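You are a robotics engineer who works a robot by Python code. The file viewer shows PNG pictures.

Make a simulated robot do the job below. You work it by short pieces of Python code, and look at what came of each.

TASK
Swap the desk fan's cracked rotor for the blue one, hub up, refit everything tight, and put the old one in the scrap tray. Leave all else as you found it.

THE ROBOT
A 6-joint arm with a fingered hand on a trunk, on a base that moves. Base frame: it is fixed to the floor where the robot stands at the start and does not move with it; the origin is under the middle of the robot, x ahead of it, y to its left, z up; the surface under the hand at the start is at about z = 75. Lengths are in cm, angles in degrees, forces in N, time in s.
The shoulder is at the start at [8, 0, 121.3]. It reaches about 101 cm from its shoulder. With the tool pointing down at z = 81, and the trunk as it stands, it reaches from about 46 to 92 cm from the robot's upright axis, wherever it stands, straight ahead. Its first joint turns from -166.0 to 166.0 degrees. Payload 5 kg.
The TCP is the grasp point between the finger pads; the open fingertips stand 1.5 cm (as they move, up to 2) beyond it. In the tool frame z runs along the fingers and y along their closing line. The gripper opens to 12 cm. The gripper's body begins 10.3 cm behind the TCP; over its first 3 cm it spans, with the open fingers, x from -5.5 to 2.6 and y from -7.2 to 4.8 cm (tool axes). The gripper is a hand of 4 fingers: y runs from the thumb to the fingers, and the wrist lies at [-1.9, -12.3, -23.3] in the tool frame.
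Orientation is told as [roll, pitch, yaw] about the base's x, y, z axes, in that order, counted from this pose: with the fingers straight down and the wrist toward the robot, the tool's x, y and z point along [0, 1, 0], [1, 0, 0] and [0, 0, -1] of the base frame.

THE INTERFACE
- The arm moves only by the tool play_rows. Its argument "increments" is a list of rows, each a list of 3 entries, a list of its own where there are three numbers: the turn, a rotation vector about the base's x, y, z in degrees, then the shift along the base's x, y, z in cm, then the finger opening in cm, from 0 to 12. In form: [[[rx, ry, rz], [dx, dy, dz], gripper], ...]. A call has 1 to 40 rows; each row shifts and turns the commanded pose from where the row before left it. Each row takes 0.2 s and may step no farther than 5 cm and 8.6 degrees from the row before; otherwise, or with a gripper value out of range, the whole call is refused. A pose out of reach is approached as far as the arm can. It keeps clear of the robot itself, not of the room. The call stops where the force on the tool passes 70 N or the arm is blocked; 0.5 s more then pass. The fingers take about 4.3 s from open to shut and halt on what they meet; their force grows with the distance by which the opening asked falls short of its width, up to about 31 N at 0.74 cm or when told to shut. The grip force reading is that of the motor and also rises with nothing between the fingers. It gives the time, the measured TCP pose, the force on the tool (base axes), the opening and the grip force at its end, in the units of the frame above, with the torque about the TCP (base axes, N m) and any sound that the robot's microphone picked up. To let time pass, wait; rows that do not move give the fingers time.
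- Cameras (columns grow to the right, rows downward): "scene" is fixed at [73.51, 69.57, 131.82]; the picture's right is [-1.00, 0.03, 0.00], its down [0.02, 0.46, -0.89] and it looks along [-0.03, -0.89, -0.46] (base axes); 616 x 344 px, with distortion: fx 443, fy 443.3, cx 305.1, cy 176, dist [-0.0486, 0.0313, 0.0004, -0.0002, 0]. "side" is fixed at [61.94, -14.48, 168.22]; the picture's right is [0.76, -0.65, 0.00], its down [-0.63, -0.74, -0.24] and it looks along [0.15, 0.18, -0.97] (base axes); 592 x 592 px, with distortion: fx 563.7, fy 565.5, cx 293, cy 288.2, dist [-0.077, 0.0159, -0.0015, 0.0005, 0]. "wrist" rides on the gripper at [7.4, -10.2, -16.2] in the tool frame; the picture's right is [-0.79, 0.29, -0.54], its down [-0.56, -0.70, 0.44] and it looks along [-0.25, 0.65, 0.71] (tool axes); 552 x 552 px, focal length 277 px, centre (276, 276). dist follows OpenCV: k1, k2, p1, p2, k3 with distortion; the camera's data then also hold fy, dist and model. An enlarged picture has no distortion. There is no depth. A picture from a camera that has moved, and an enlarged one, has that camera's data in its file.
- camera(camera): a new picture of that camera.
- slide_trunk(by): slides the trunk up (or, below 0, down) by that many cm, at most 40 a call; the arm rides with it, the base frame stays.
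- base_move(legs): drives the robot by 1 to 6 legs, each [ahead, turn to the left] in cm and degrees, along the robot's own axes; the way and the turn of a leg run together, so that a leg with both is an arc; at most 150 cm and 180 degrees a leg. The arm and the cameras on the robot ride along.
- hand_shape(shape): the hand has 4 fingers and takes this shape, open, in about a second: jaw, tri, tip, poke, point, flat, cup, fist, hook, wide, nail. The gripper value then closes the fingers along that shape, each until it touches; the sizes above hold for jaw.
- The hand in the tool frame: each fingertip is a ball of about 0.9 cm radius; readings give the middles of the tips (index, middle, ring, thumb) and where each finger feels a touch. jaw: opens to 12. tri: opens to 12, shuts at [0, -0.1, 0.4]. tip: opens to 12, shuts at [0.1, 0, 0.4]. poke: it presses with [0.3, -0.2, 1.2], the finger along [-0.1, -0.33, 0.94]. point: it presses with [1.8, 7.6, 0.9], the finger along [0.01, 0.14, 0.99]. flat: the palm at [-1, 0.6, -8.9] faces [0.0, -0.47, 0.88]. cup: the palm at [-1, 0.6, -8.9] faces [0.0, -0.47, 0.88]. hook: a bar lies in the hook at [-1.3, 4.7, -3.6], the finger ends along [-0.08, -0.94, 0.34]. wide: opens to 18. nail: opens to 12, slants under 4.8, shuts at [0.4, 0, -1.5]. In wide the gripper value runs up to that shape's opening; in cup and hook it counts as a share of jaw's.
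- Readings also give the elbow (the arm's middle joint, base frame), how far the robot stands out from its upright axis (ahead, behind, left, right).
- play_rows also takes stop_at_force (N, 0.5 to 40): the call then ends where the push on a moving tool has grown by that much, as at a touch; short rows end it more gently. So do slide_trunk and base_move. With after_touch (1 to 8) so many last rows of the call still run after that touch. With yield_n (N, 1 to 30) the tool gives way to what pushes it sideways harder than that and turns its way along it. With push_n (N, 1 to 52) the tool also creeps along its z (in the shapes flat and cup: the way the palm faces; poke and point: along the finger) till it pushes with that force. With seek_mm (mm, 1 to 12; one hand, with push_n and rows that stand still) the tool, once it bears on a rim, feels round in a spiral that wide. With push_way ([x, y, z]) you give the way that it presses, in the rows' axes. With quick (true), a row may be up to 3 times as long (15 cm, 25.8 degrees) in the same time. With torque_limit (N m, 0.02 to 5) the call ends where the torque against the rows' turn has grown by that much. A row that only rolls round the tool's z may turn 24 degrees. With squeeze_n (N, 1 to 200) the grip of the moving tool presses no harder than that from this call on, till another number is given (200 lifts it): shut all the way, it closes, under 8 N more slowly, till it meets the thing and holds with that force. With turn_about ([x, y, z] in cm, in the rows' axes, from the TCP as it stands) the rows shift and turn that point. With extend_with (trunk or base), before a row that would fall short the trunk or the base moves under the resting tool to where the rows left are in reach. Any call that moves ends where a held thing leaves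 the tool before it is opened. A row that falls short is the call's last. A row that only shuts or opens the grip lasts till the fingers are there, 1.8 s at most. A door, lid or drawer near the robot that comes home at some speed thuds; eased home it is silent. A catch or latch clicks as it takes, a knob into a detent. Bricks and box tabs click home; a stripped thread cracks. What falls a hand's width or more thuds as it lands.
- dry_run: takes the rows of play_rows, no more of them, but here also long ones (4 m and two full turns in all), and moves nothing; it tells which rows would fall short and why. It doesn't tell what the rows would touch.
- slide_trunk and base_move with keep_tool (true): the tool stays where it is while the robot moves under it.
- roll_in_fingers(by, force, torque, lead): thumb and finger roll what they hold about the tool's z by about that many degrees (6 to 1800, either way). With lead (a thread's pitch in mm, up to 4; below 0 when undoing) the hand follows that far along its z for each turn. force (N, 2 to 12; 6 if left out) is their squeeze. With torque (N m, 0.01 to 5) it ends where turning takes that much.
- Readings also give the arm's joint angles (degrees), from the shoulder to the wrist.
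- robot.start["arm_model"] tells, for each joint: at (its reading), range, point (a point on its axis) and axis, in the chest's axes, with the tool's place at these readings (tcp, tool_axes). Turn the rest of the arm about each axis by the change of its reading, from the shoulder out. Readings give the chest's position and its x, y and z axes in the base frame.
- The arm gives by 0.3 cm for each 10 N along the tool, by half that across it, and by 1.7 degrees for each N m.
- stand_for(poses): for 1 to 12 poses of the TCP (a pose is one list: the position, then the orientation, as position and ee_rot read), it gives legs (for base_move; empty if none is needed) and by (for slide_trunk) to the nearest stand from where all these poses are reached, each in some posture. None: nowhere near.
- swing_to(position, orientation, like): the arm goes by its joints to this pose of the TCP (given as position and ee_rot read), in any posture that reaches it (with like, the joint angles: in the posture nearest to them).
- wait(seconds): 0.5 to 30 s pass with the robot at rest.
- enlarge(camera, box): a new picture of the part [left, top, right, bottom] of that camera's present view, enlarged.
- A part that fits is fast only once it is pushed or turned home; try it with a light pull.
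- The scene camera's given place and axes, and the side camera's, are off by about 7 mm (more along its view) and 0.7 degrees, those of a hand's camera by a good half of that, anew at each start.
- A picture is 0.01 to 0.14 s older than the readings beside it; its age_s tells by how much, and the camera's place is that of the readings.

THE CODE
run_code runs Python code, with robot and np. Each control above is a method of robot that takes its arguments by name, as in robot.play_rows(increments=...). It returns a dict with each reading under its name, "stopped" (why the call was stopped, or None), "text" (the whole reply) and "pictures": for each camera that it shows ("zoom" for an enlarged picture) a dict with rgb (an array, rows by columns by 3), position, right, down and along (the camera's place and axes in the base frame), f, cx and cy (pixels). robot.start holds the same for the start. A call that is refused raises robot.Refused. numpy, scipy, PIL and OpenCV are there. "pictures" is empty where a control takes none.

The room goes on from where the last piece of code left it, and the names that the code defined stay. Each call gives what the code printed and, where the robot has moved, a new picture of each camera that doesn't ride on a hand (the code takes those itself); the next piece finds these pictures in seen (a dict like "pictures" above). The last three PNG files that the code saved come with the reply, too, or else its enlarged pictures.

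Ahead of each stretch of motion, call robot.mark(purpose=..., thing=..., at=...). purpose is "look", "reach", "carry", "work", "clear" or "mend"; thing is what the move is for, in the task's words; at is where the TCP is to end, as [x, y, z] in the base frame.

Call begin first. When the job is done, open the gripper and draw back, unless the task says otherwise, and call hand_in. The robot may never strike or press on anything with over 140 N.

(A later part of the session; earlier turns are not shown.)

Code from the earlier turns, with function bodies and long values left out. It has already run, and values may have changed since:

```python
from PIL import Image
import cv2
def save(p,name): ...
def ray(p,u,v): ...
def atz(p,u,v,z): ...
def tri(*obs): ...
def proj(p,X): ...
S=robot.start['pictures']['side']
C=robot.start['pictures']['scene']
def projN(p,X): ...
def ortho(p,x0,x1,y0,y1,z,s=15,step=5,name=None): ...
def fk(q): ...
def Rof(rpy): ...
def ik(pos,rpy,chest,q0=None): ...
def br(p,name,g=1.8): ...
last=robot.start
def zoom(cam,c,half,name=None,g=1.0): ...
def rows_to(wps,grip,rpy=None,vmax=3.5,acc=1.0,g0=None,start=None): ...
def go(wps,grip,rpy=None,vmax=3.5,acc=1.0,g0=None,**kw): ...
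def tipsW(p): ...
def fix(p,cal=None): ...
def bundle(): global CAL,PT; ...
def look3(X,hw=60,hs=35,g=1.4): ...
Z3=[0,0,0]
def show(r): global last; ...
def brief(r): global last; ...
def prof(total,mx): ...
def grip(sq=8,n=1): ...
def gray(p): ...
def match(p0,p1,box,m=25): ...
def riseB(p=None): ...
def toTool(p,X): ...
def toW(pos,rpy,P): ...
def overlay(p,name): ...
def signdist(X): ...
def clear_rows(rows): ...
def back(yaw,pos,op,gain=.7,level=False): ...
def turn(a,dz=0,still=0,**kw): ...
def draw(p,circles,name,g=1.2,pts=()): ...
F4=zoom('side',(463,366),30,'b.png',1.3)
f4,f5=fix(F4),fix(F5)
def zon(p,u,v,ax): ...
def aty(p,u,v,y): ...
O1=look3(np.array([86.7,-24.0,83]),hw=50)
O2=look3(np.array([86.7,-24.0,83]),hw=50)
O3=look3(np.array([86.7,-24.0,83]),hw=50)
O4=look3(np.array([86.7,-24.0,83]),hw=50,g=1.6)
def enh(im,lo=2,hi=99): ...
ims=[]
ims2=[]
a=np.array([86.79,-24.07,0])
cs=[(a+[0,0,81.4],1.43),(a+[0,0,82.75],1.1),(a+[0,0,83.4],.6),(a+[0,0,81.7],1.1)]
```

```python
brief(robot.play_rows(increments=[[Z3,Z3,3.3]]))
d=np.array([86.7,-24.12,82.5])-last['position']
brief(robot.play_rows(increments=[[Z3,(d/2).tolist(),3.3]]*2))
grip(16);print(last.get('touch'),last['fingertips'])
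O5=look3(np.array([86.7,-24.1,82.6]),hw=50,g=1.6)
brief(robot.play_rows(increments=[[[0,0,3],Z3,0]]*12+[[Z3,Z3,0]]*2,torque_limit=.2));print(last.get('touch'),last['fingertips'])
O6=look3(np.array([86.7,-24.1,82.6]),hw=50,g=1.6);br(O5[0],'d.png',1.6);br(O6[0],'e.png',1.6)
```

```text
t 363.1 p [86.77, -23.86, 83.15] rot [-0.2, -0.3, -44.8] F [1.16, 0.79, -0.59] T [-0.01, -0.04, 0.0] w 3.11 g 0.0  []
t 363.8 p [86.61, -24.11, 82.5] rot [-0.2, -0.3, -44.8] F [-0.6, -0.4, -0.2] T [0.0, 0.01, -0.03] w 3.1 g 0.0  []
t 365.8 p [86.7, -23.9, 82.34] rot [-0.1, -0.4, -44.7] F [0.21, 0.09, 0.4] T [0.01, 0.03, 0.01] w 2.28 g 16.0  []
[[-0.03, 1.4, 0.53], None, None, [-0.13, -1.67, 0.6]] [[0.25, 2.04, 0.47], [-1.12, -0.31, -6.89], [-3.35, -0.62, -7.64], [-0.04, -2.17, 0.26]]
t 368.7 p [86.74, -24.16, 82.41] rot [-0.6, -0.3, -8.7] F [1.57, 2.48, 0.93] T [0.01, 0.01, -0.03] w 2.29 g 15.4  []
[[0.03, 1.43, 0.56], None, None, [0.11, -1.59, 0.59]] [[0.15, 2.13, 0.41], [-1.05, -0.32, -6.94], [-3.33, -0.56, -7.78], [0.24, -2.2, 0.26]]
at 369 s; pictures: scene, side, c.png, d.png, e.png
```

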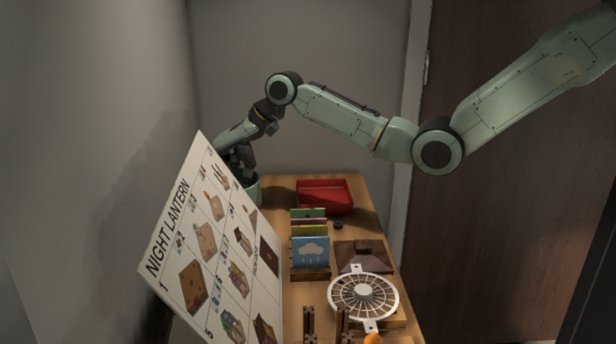

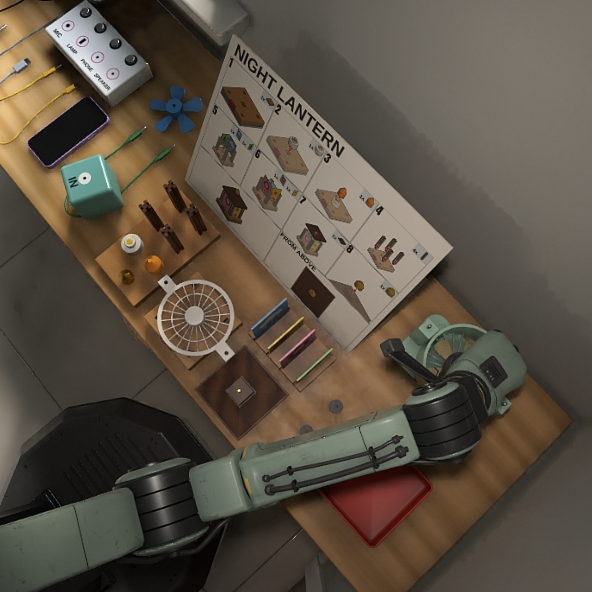

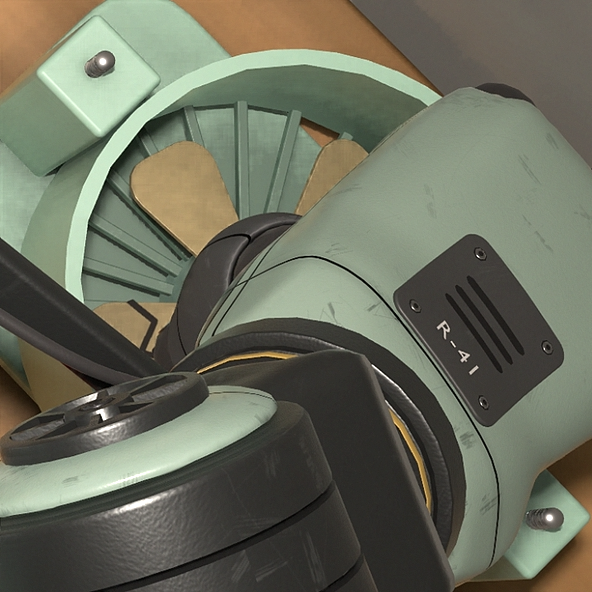

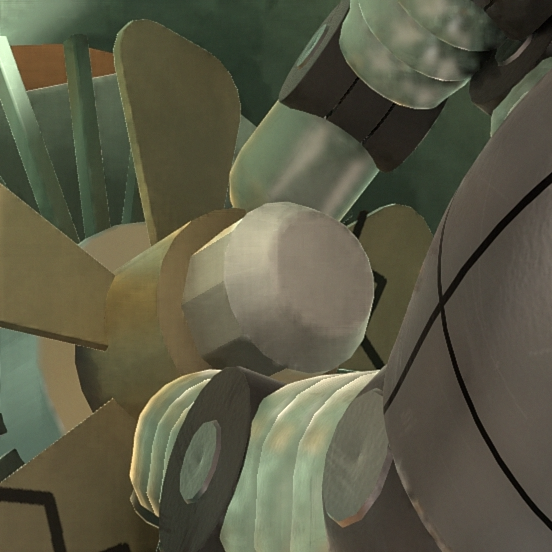

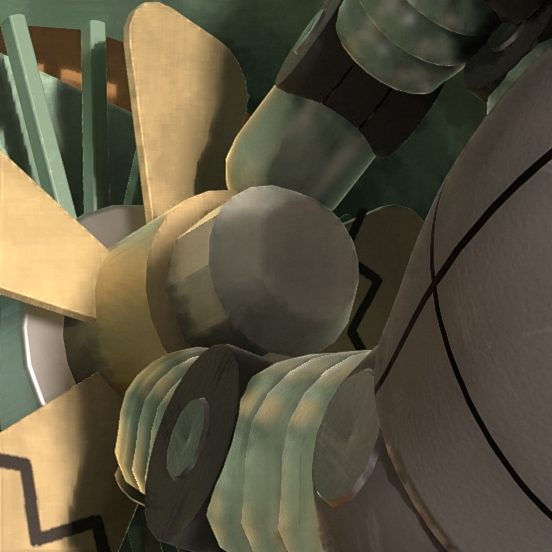

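```python
robot.mark(purpose='mend',thing="spinner cap of the fan's rotor",at=[86.85,-24.1,83.0])
brief(robot.play_rows(increments=[[Z3,Z3,3.4]]))
d=np.array([86.85,-24.1,83.08])-last['position']
brief(robot.play_rows(increments=[[Z3,(d/2).tolist(),3.4]]*2))
robot.mark(purpose='work',thing="spinner cap of the fan's rotor",at=[86.85,-24.1,83.0])
grip(16);print(last.get('touch'),last['fingertips'])
O5=look3(np.array([86.8,-24.1,82.9]),hw=50,g=1.6)
if last['width']<2.0:
    brief(robot.play_rows(increments=[[[0,0,3],Z3,0]]*11+[[Z3,Z3,0]]*2,torque_limit=.2));print(last.get('touch'),last['fingertips'])
O6=look3(np.array([86.8,-24.1,82.9]),hw=50,g=1.6);br(O5[0],'d.png',1.6);br(O6[0],'e.png',1.6)
```

```text
t 370.2 p [86.54, -24.28, 82.35] rot [-0.5, -0.3, -8.9] F [0.31, 0.83, 0.32] T [0.01, -0.02, 0.03] w 3.34 g 0.1  []
t 371.0 p [87.07, -24.04, 83.02] rot [-0.5, -0.3, -8.8] F [-0.2, -0.3, -0.3] T [-0.02, -0.01, -0.03] w 3.36 g 0.1  []
t 372.9 p [87.05, -24.09, 82.97] rot [-0.5, -0.4, -9.0] F [-0.25, -0.27, 0.16] T [-0.04, -0.06, -0.05] w 1.51 g 16.3  []
[[0.2, 0.79, 0.51], None, None, [0.0, -1.53, 0.18]] [[0.39, 1.36, 0.46], [-1.1, -0.41, -6.62], [-3.3, -0.76, -7.37], [0.07, -2.18, 0.4]]
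t 375.6 p [86.96, -23.95, 83.05] rot [-0.3, -0.2, 24.0] F [-0.21, 2.58, 0.43] T [0.02, -0.06, -0.15] w 1.4 g 16.2  []
[[0.19, 0.75, 0.47], None, None, [0.36, -1.44, 0.28]] [[0.21, 1.29, 0.5], [-1.09, -0.24, -6.98], [-3.36, -0.49, -7.84], [0.38, -2.11, 0.39]]
at 376 s; pictures: scene, side, c.png, d.png, e.png
```

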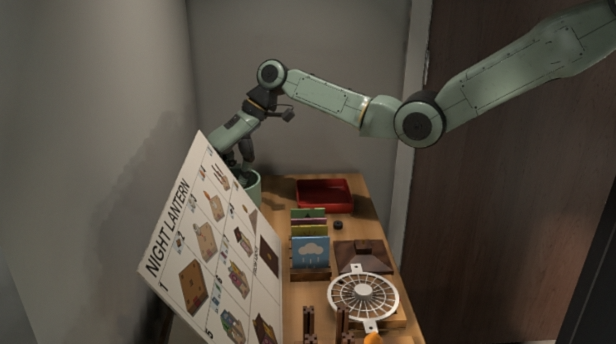

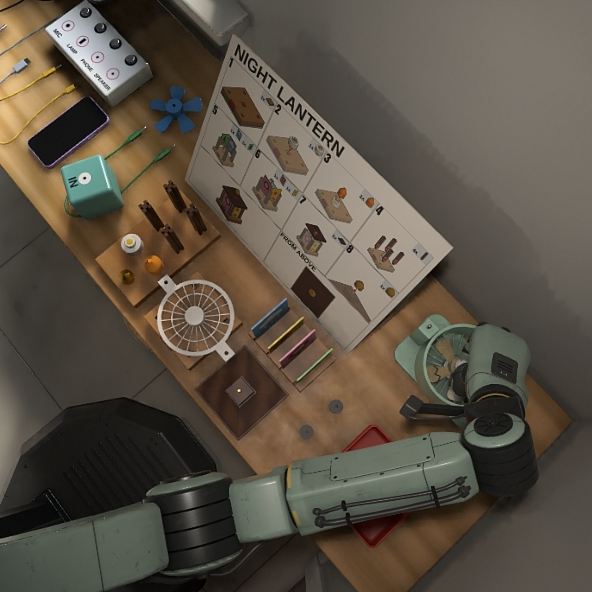

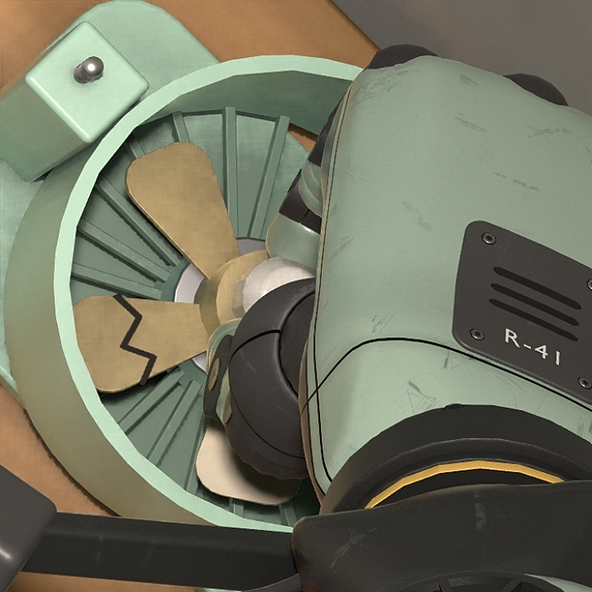

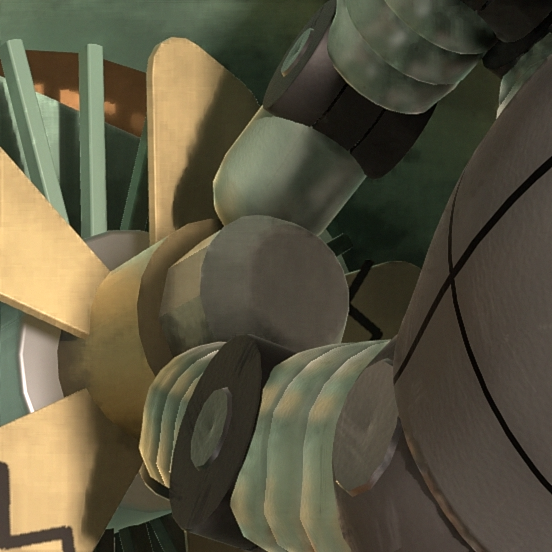

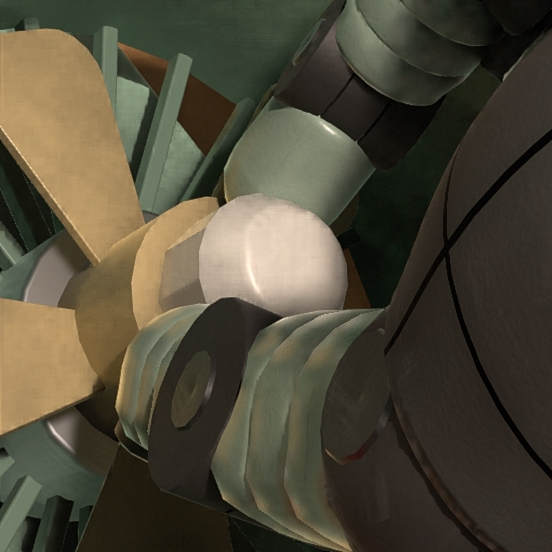

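```python
brief(robot.play_rows(increments=[[[0,0,-5],[-.05,.01,0],0]]*4+[[[0,0,-4],Z3,0]]*10+[[Z3,Z3,0]]*2,torque_limit=.36));print(last.get('touch'),last['fingertips'])
O7=look3(np.array([86.8,-24.1,82.9]),hw=50,g=1.6)
```

```text
t 379.3 p [86.74, -23.85, 83.03] rot [-0.2, -0.6, -35.7] F [2.24, 2.91, 0.51] T [0.04, 0.01, 0.0] w 0.67 g 7.6  []
[None, None, None, [-0.38, -0.91, 0.37]] [[0.24, 1.2, 0.47], [-1.14, -0.44, -5.63], [-3.32, -0.98, -6.6], [0.32, -1.26, 0.35]]
at 379 s; pictures: scene, side, a.png, b.png, c.png
```

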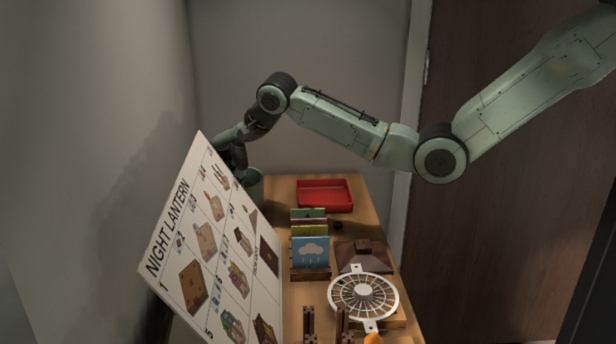

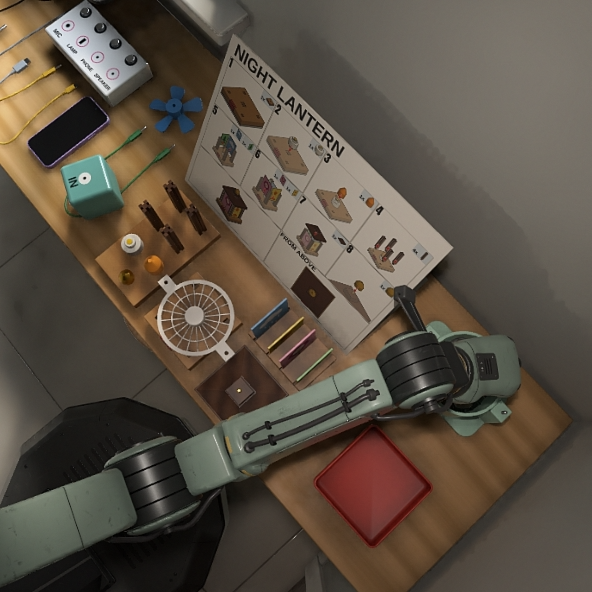

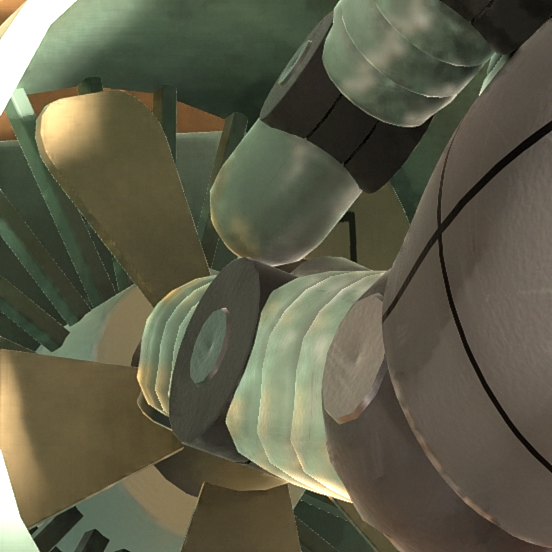

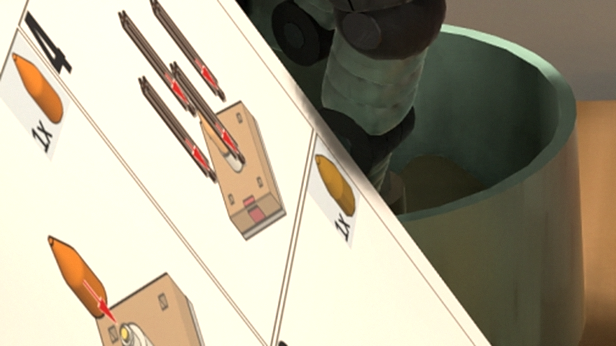

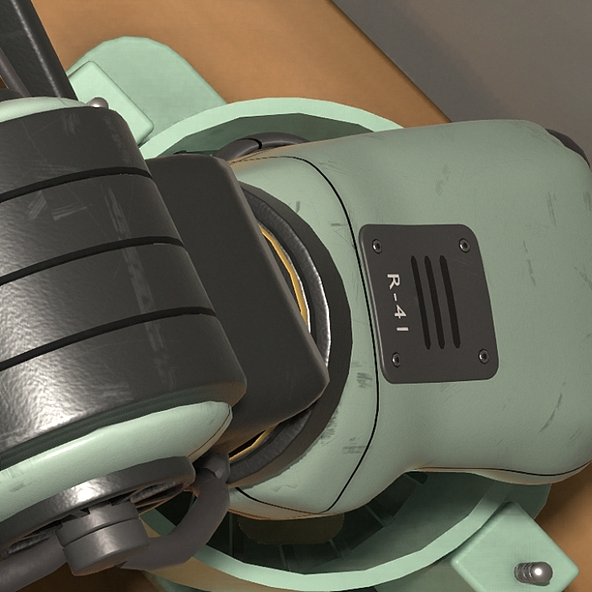

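```python
robot.mark(purpose='mend',thing="spinner cap of the fan's rotor",at=[86,-24.9,87.5])
brief(robot.play_rows(increments=[[Z3,Z3,3.4]]))
brief(robot.play_rows(increments=rows_to([[86.5,-24.2,85.5],[85.95,-24.95,87.6]],3.4,[0,0,35],vmax=1.2,acc=.6)))
brief(robot.hand_shape(shape='tri'));print(last['fingertips'])
O8=look3(np.array([85.95,-24.95,82.9]),hw=46,g=1.5)
F6=zoom('side',(463,372),58,'b.png',1.3)
F7=zoom('side',proj(fix(S),[85.95,-24.95,82.9]),30,'c.png',1.3)
```

```text
t 380.5 p [86.78, -24.02, 82.95] rot [-0.2, -0.4, -35.6] F [0.18, 1.52, 0.08] T [-0.01, 0.01, 0.0] w 3.49 g 0.1  []
t 383.3 p [86.0, -24.93, 87.72] rot [-0.4, 0.2, 34.7] F [-0.9, -0.6, 0.2] T [0.03, 0.02, 0.05] w 3.52 g 0.0  []
t 384.2 p [86.01, -24.94, 87.7] rot [-0.3, 0.2, 34.8] F [-0.2, -0.2, 0.7] T [0.03, 0.01, 0.0] w 11.13 g 0.0  []
[[1.01, 6.9, 0.43], [-1.22, 6.24, 0.5], [-3.27, -0.82, -6.53], [-0.01, -6.85, 0.24]]
at 384 s; pictures: scene, side, a.png, b.png, c.png
```

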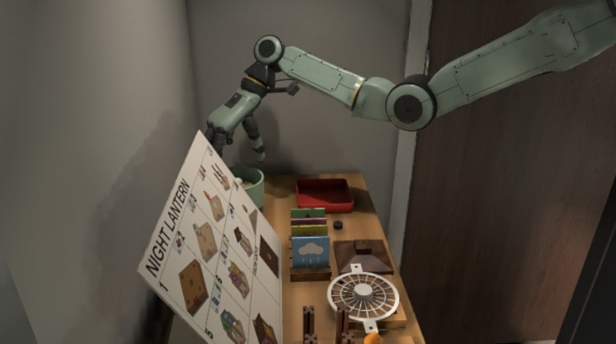

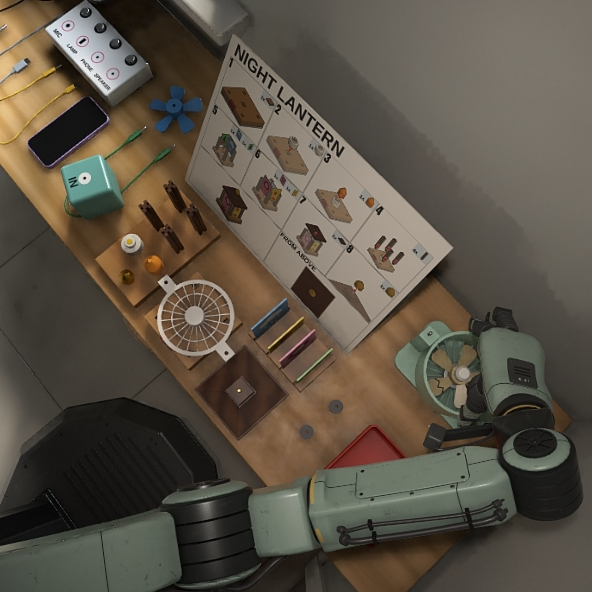

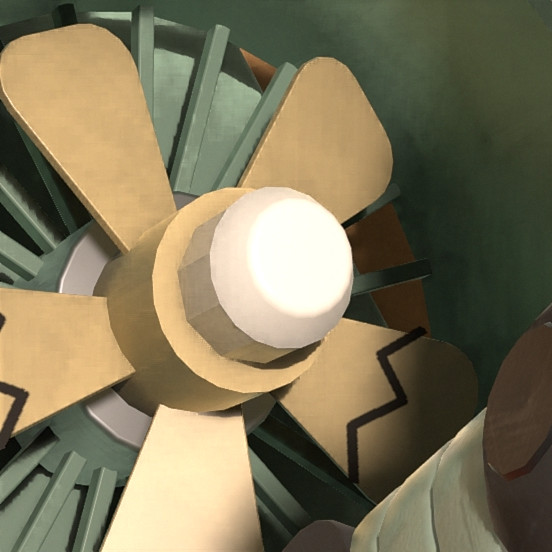

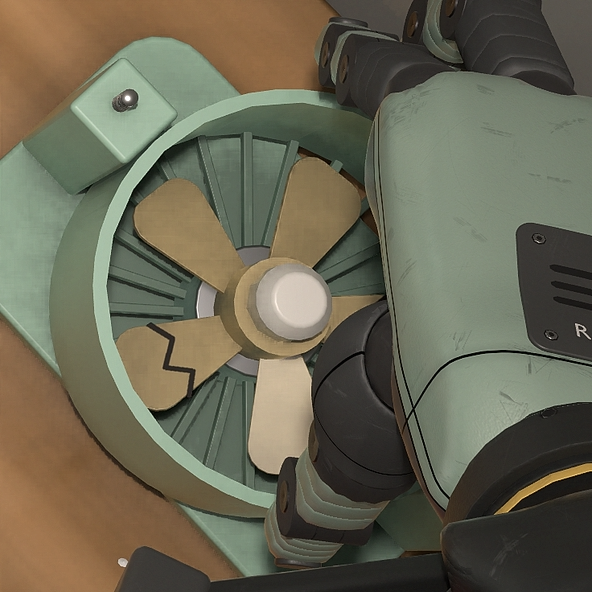

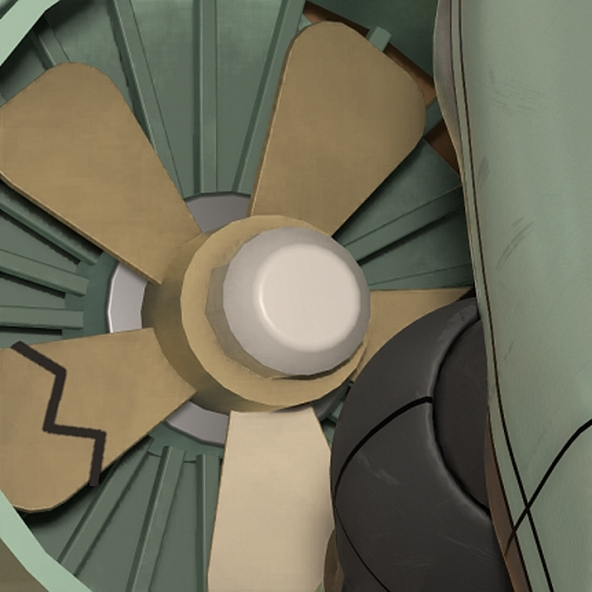

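```python
o8,f7=fix(O8[0]),fix(F7)
print(tri((o8,301,254),(f7,308,295)),tri((o8,280,267),(f7,296,301)),tri((o8,240,290),(f7,275,311)))
SP=atz(f7,296,301,83.0);print(SP, atz(fix(F6),130,99,85.45))
brief(robot.play_rows(increments=[[Z3,Z3,6.5],[Z3,Z3,3.6]]));print(last['fingertips'])
O9=look3(np.array([SP[0],SP[1],85.5]),hw=80,g=1.5)
```

```text
(array([ 85.75, -24.87,  84.1 ]), [0.0032239118504494408, 0.0032239118504616433]) (array([ 85.71, -24.89,  83.52]), [0.0015755150923862258, 0.0015755150923786477]) (array([ 85.68, -24.93,  82.28]), [0.017591771820680703, 0.017591771820678268])
[ 85.85 -24.96  83.  ] [ 85.72 -17.18  85.45]
t 387.4 p [86.01, -24.95, 87.7] rot [-0.3, 0.2, 34.8] F [0.03, 0.04, 0.02] T [0.04, -0.04, -0.05] w 3.6 g 0.1  []
[[1.16, 2.6, 0.58], [-1.11, 2.72, 0.37], [-3.36, -0.83, -6.58], [0.04, -2.71, 0.27]]
at 387 s; pictures: scene, side, a.png, b.png, c.png
```

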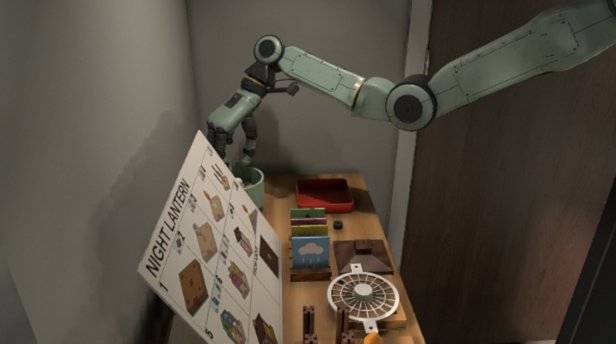

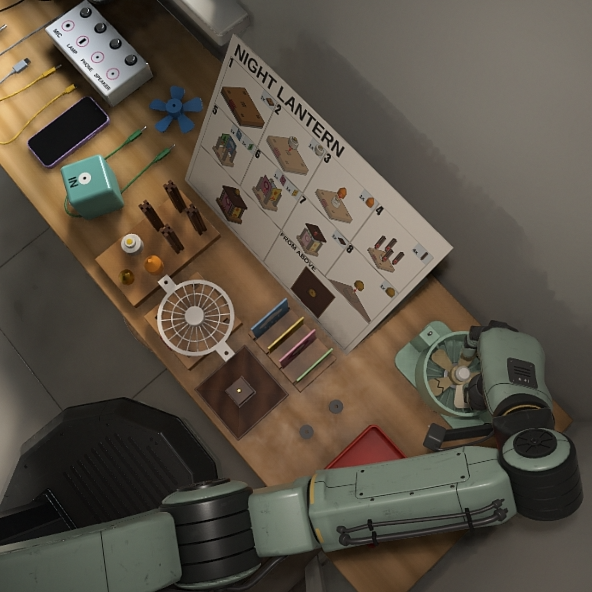

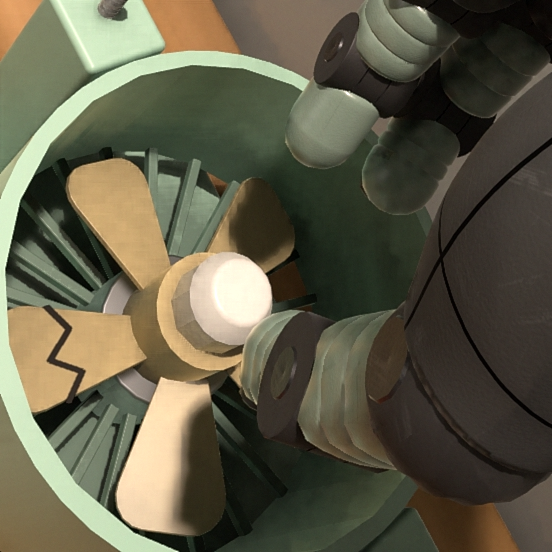

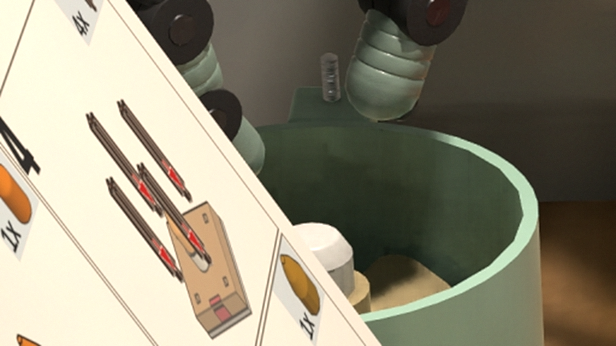

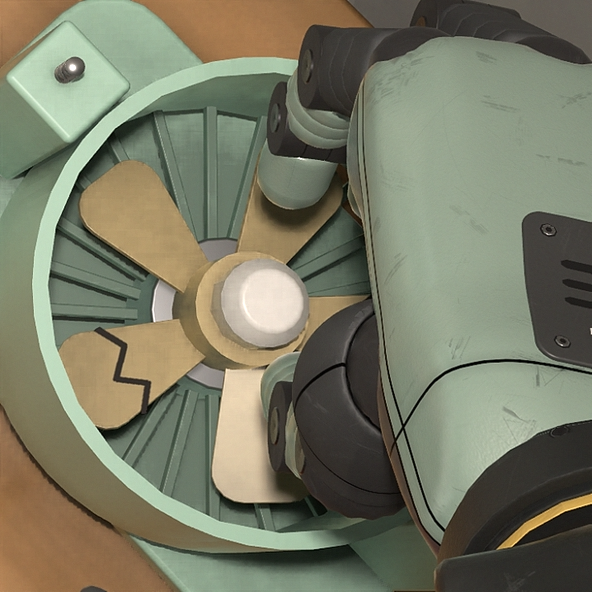

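```python
F8=zoom('scene',proj(fix(C),[85.85,-24.96,83]),16,'c.png',1.2)
o9=fix(O9[1])
print(tri((o9,314,233),(f7,308,295)),tri((o9,313,258),(f7,296,301)))
print('studB',tri((o9,328,56),(fix(O7[2]),542,572)))
a=np.array([85.85,-24.96,0])
cs=[(a+[0,0,81.85],1.45),(a+[0,0,83.0],1.12),(a+[0,0,83.7],.65),(a+[0,0,82.05],1.12)]
draw(F8,cs,'a.png');draw(F7,cs,'b.png');draw(O8[0],cs,'c.png',1.1)
```

```text
(array([ 85.78, -24.92,  83.69]), [0.07653429940996674, 0.07653429941001906]) (array([ 85.84, -24.97,  82.88]), [0.04644945487156777, 0.046449454871577776])
studB (array([ 85.97, -32.76,  85.45]), [0.025355775075746333, 0.025355775075743502])
at 387 s; pictures: a.png, b.png, c.png
```

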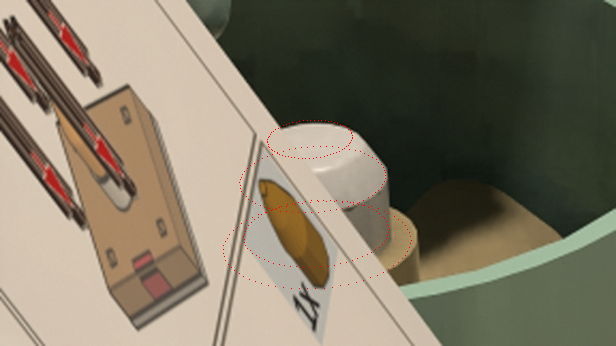

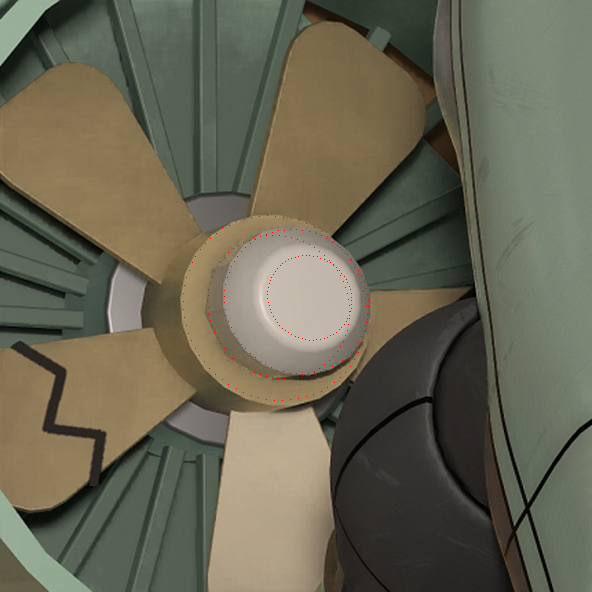

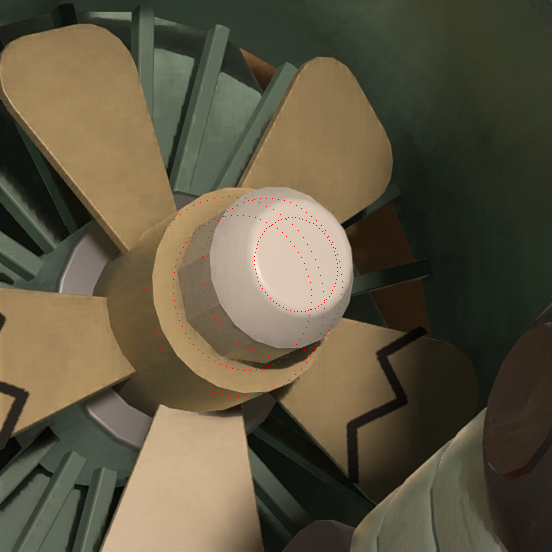

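```python
robot.mark(purpose='reach',thing="spinner cap of the fan's rotor",at=[85.8,-24.97,83.0])
brief(robot.play_rows(increments=rows_to([[85.75,-25.02,82.95]],3.6,[0,0,35],vmax=1.5,acc=.6),stop_at_force=6))
robot.mark(purpose='work',thing="spinner cap of the fan's rotor",at=[85.8,-24.97,83.0])
grip(20);print(last.get('touch'),last['fingertips'])
SPc=np.array([85.83,-24.95,83.0])
P1=look3(SPc,hw=50,g=1.4)
```

```text
t 389.7 p [85.71, -24.91, 82.7] rot [0.1, 0.1, 35.2] F [0.0, -0.6, 0.2] T [0.0, 0.02, 0.01] w 3.59 g 0.1  []
t 391.2 p [85.69, -24.85, 82.86] rot [0.0, -0.1, 35.1] F [0.98, 0.39, 0.63] T [-0.03, -0.12, 0.01] w 1.57 g 6.4  []
[[0.67, 0.87, 0.51], [-0.8, 1.21, 1.14], None, [-0.09, -1.15, 0.31]] [[1.03, 1.45, 0.45], [-1.07, 1.63, 0.49], [-3.3, -0.82, -6.87], [0.01, -1.81, 0.24]]
at 391 s; pictures: scene, side, a.png, b.png, c.png
```

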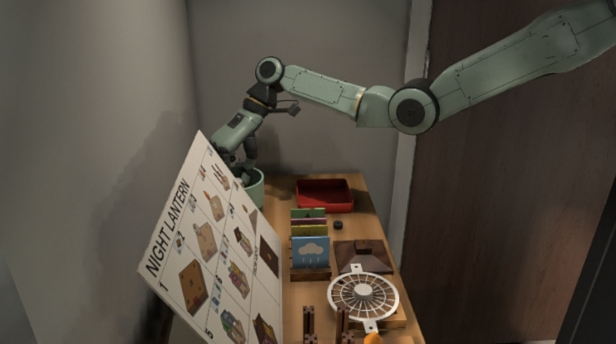

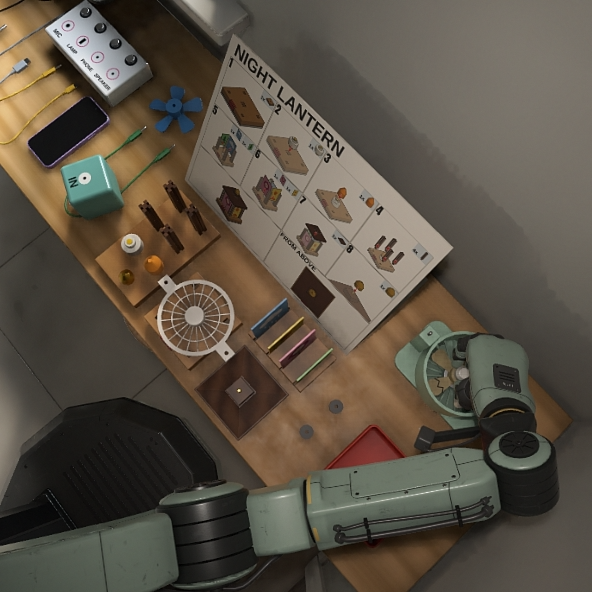

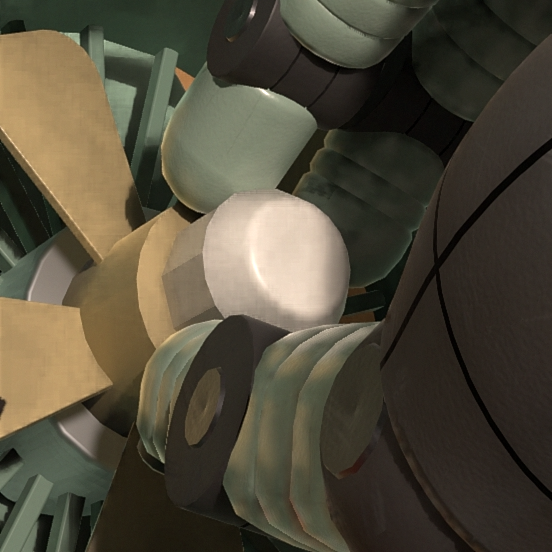

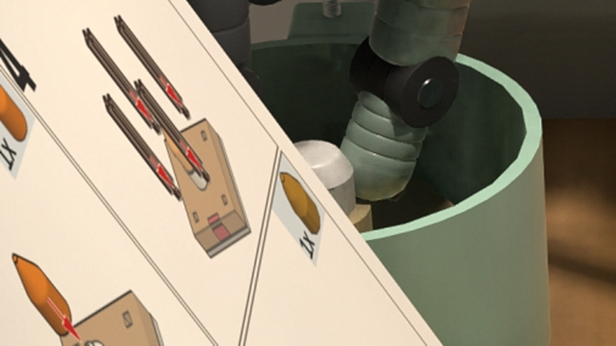

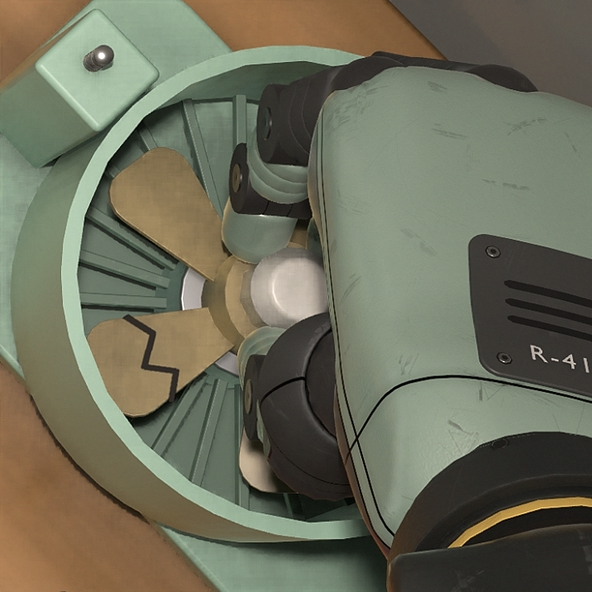

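```python
brief(robot.play_rows(increments=[[Z3,[0.02,0,.13],0]]*2+[[Z3,Z3,0]]*2));print(last.get('touch'),last['fingertips'])
brief(robot.play_rows(increments=[[[0,0,-3],Z3,0]]*8+[[Z3,Z3,0]]*2,torque_limit=.24));print(last.get('touch'),last['fingertips'])
P2=look3(SPc,hw=50,g=1.4)
```

```text
t 392.5 p [85.71, -24.86, 82.9] rot [0.0, -0.1, 35.1] F [1.35, 0.89, -3.04] T [-0.01, -0.15, -0.04] w 1.38 g 16.6  []
[[0.77, 0.79, 0.4], [-0.73, 1.14, 1.16], None, [-0.06, -1.13, 0.16]] [[1.19, 1.37, 0.4], [-1.2, 1.55, 0.51], [-3.3, -0.63, -7.54], [0.07, -1.7, 0.36]]
t 395.4 p [85.7, -24.86, 83.01] rot [0.1, -0.1, 11.6] F [0.09, 0.43, -5.07] T [0.01, -0.2, 0.16] w 1.2 g 19.9  []
[[0.72, 0.98, 0.38], [-0.71, 1.21, 1.44], None, [-0.06, -1.02, 0.08]] [[1.22, 1.27, 0.36], [-1.26, 1.56, 0.49], [-3.27, -0.54, -7.62], [-0.2, -1.53, 0.26]]
at 395 s; pictures: scene, side, a.png, b.png, c.png
```

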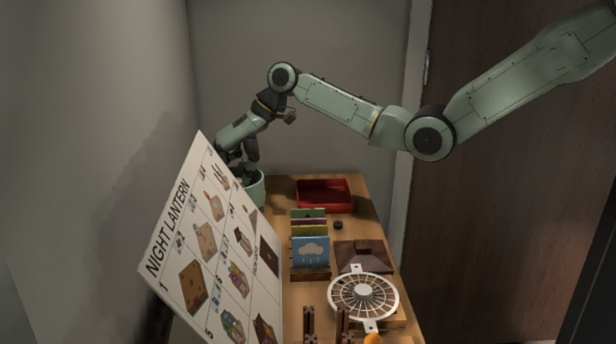

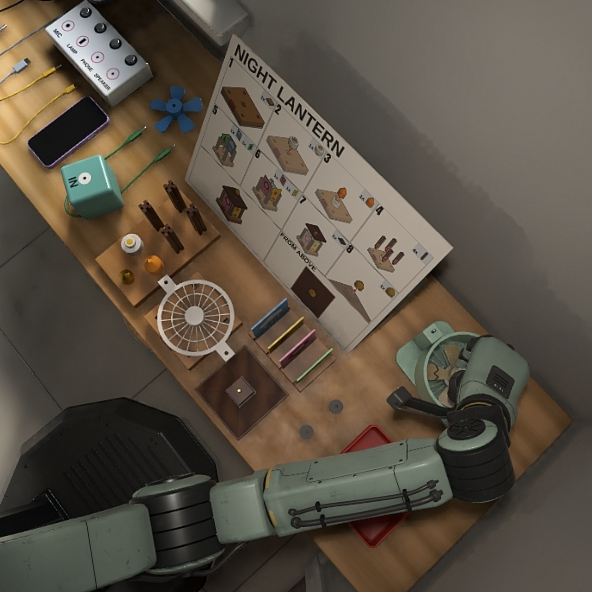

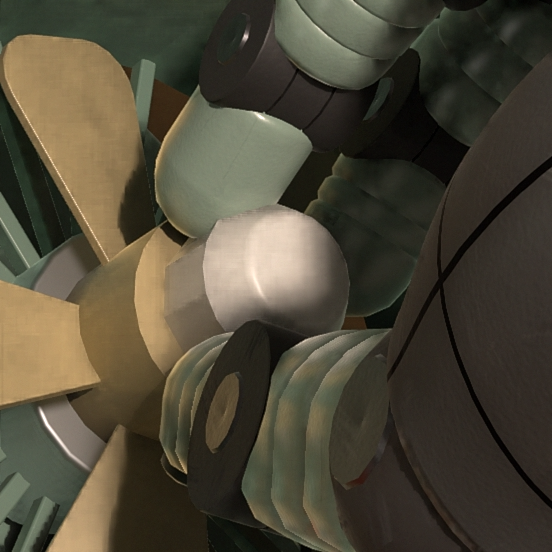

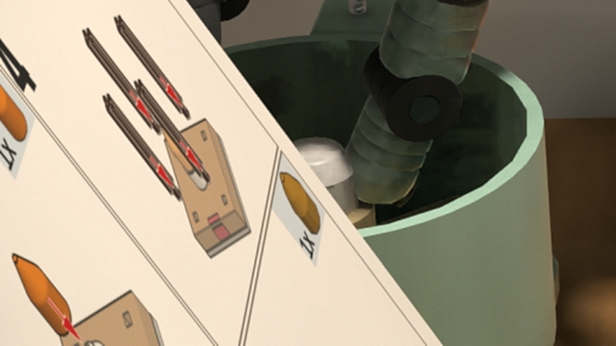

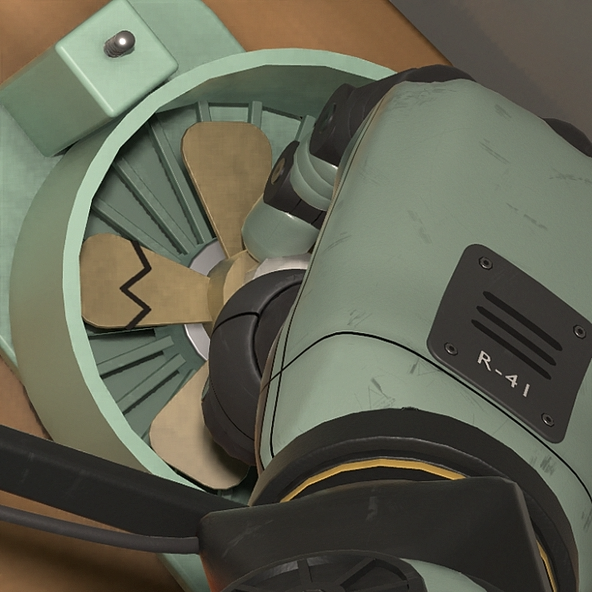

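```python
def crop(p,u,v,h=100,s=2.2):
    im=cv2.resize(p['rgb'][v-h:v+h,u-h-25:u+h-25],None,fx=s,fy=s,interpolation=cv2.INTER_CUBIC);return enh(im)
Image.fromarray(np.vstack([np.hstack([crop(O8[0],280,267),crop(P1[0],276,262),crop(P2[0],276,275)]),np.hstack([crop(O5[0],273,288),crop(O6[0],272,266),crop(O1[0],270,274)])])).save('a.png')
```

```text
at 395 s; pictures: a.png
```

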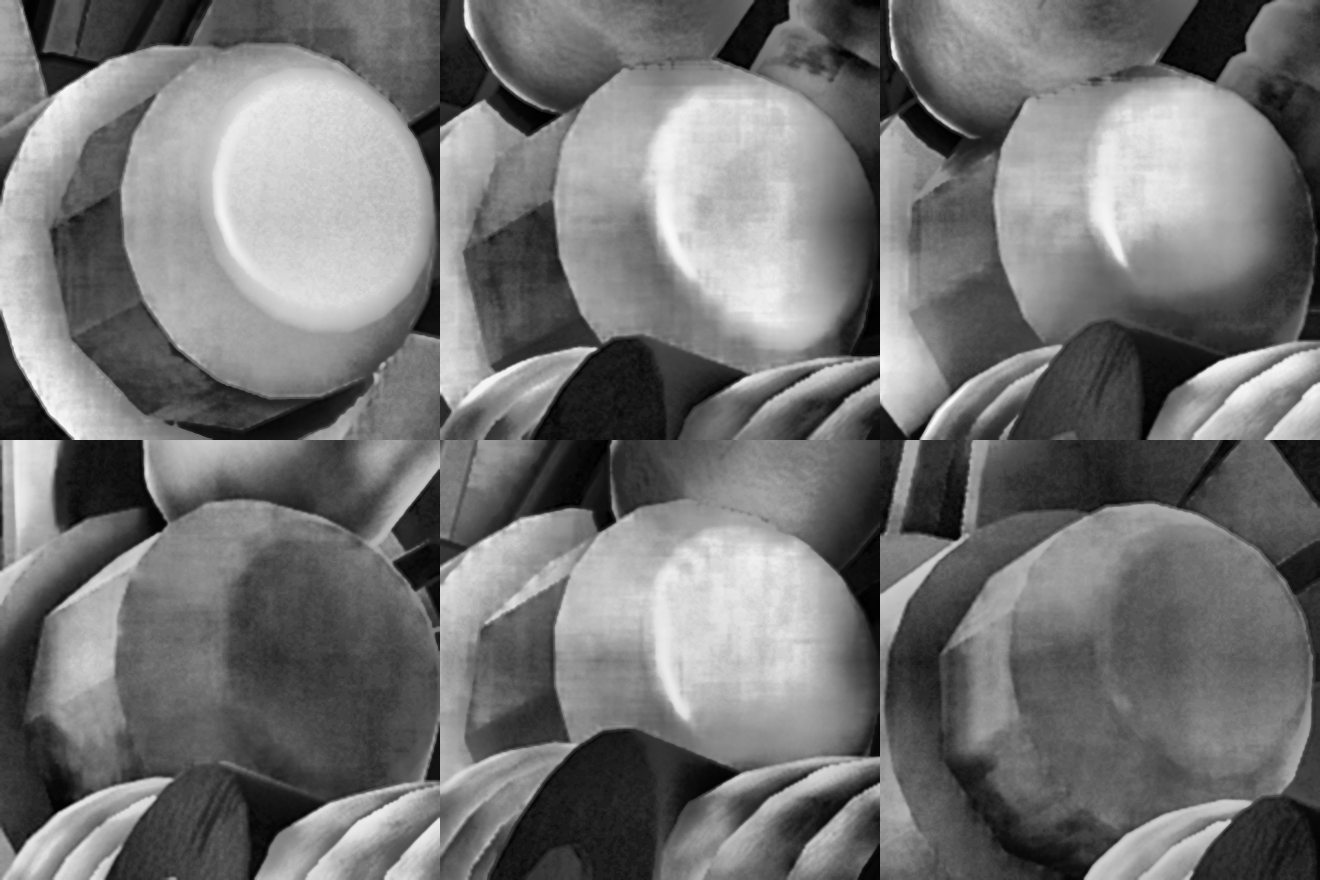

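```python
brief(robot.play_rows(increments=[[[0,0,6],[0,0,-.15],0],[Z3,Z3,3.2]]))
d=np.array([85.75,-24.9,83.25])-last['position'];e=last['ee_rot']
brief(robot.play_rows(increments=rows_to([[85.75,-24.9,83.3]],3.2,[0,-3,-10],vmax=1,acc=.6)))
grip(28,3);print(last.get('touch'),last['fingertips'])
brief(robot.play_rows(increments=[[Z3,[0,0,-.15],0]]*3+[[Z3,Z3,0]]*2));print(last.get('touch'),last['fingertips'])
P3=look3(SPc,hw=50,g=1.4)
```

```text
t 397.1 p [85.69, -24.86, 83.26] rot [0.1, -0.1, 17.1] F [-0.6, 0.4, 0.2] T [0.02, 0.02, -0.02] w 3.14 g 0.0  []
t 398.6 p [85.82, -24.99, 83.14] rot [0.0, -3.3, -10.1] F [-0.5, -0.1, -0.5] T [-0.02, 0.03, -0.01] w 3.11 g 0.2  []
t 400.7 p [85.76, -25.12, 82.99] rot [-0.5, -3.4, -10.1] F [-0.43, -1.3, 0.11] T [-0.24, -0.1, 0.04] w 0.99 g 27.8  []
[[1.05, 0.97, 0.34], [-0.65, 0.23, 1.19], None, [0.36, -1.08, 0.17]] [[1.32, 1.48, 0.48], [-1.13, 0.61, 0.31], [-3.33, -0.69, -7.45], [0.14, -1.68, 0.36]]
t 401.9 p [85.74, -25.11, 82.95] rot [-0.3, -3.5, -10.1] F [-3.07, -3.21, 3.28] T [-0.1, -0.11, -0.05] w 0.9 g 27.8  []
[[1.1, 0.96, 0.55], [-0.58, 0.07, 1.11], None, [0.26, -1.11, 0.18]] [[1.32, 1.48, 0.48], [-1.23, 0.5, 0.27], [-3.29, -0.47, -7.83], [0.01, -1.63, 0.29]]
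at 402 s; pictures: scene, side, a.png, b.png, c.png
```

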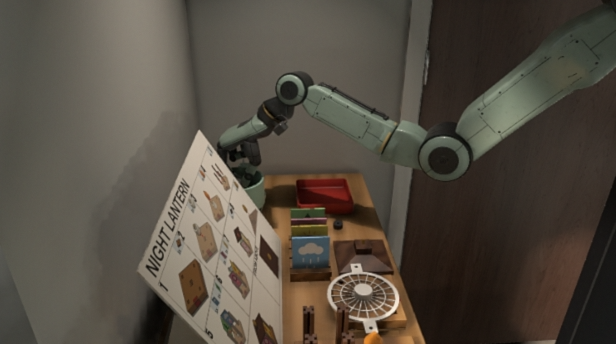

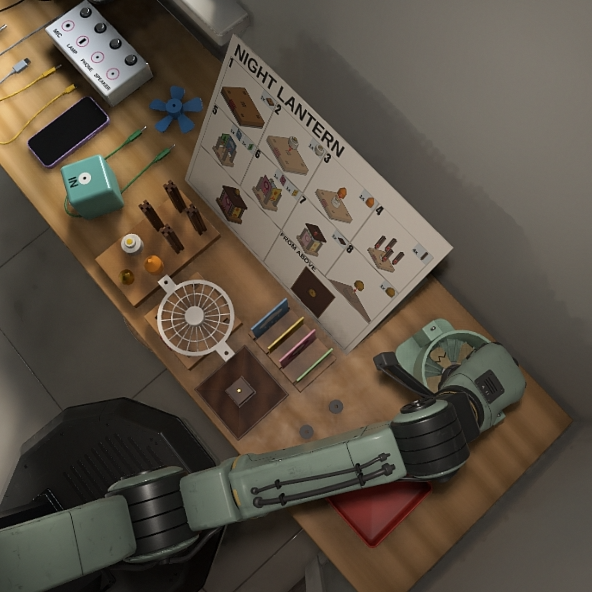

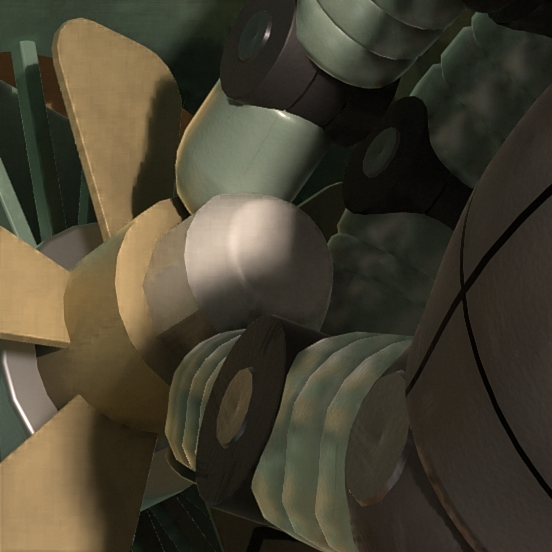

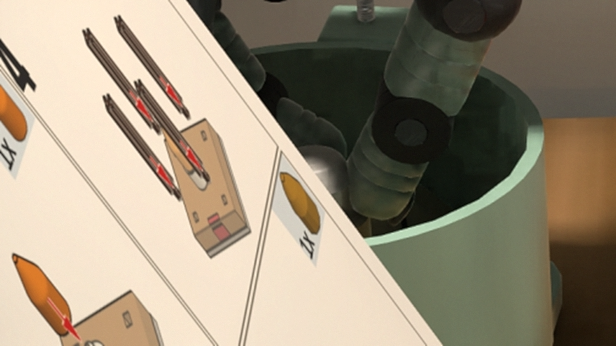

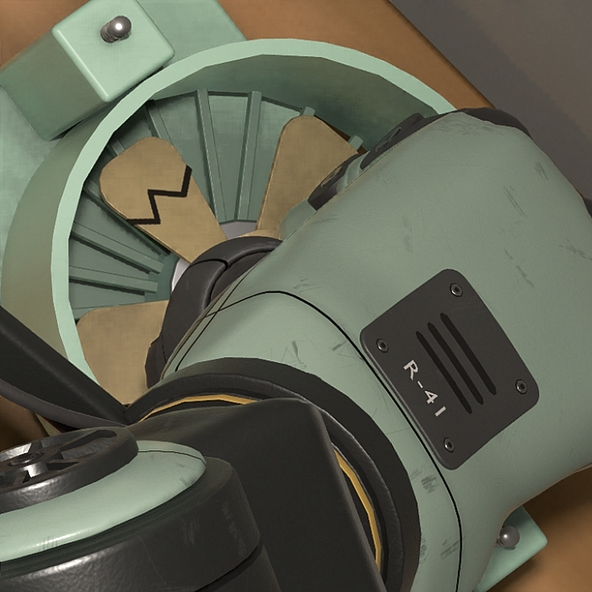

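```python
c=Rof(last['ee_rot'])@np.array([.66,-.08,.35]);print(c,c+last['position'],atz(fix(P3[0]),260,265,83))
brief(robot.play_rows(increments=[[[0,0,4],[-.02,-.02,-.03],0]]*4+[[[0,0,4],Z3,0]]*3+[[Z3,Z3,0]]*2,torque_limit=.22,turn_about=c.tolist()));print(last.get('touch'),last['fingertips'])
P4=look3(SPc,hw=50,g=1.4)
```

```text
[ 0.06  0.66 -0.36] [ 85.8  -24.45  82.59] [ 85.88 -24.67  83.  ]
t 403.8 p [85.95, -25.14, 83.04] rot [-0.2, -3.1, 18.0] F [-1.9, -0.82, 5.62] T [0.01, -0.06, -0.03] w 0.79 g 26.8  []
[[0.96, 1.05, 0.4], [-0.73, 0.11, 0.48], None, [0.2, -0.92, 0.13]] [[1.32, 1.48, 0.48], [-1.17, 0.36, 0.12], [-3.29, -0.47, -7.83], [-0.1, -1.6, 0.23]]
at 404 s; pictures: scene, side, a.png, b.png, c.png
```

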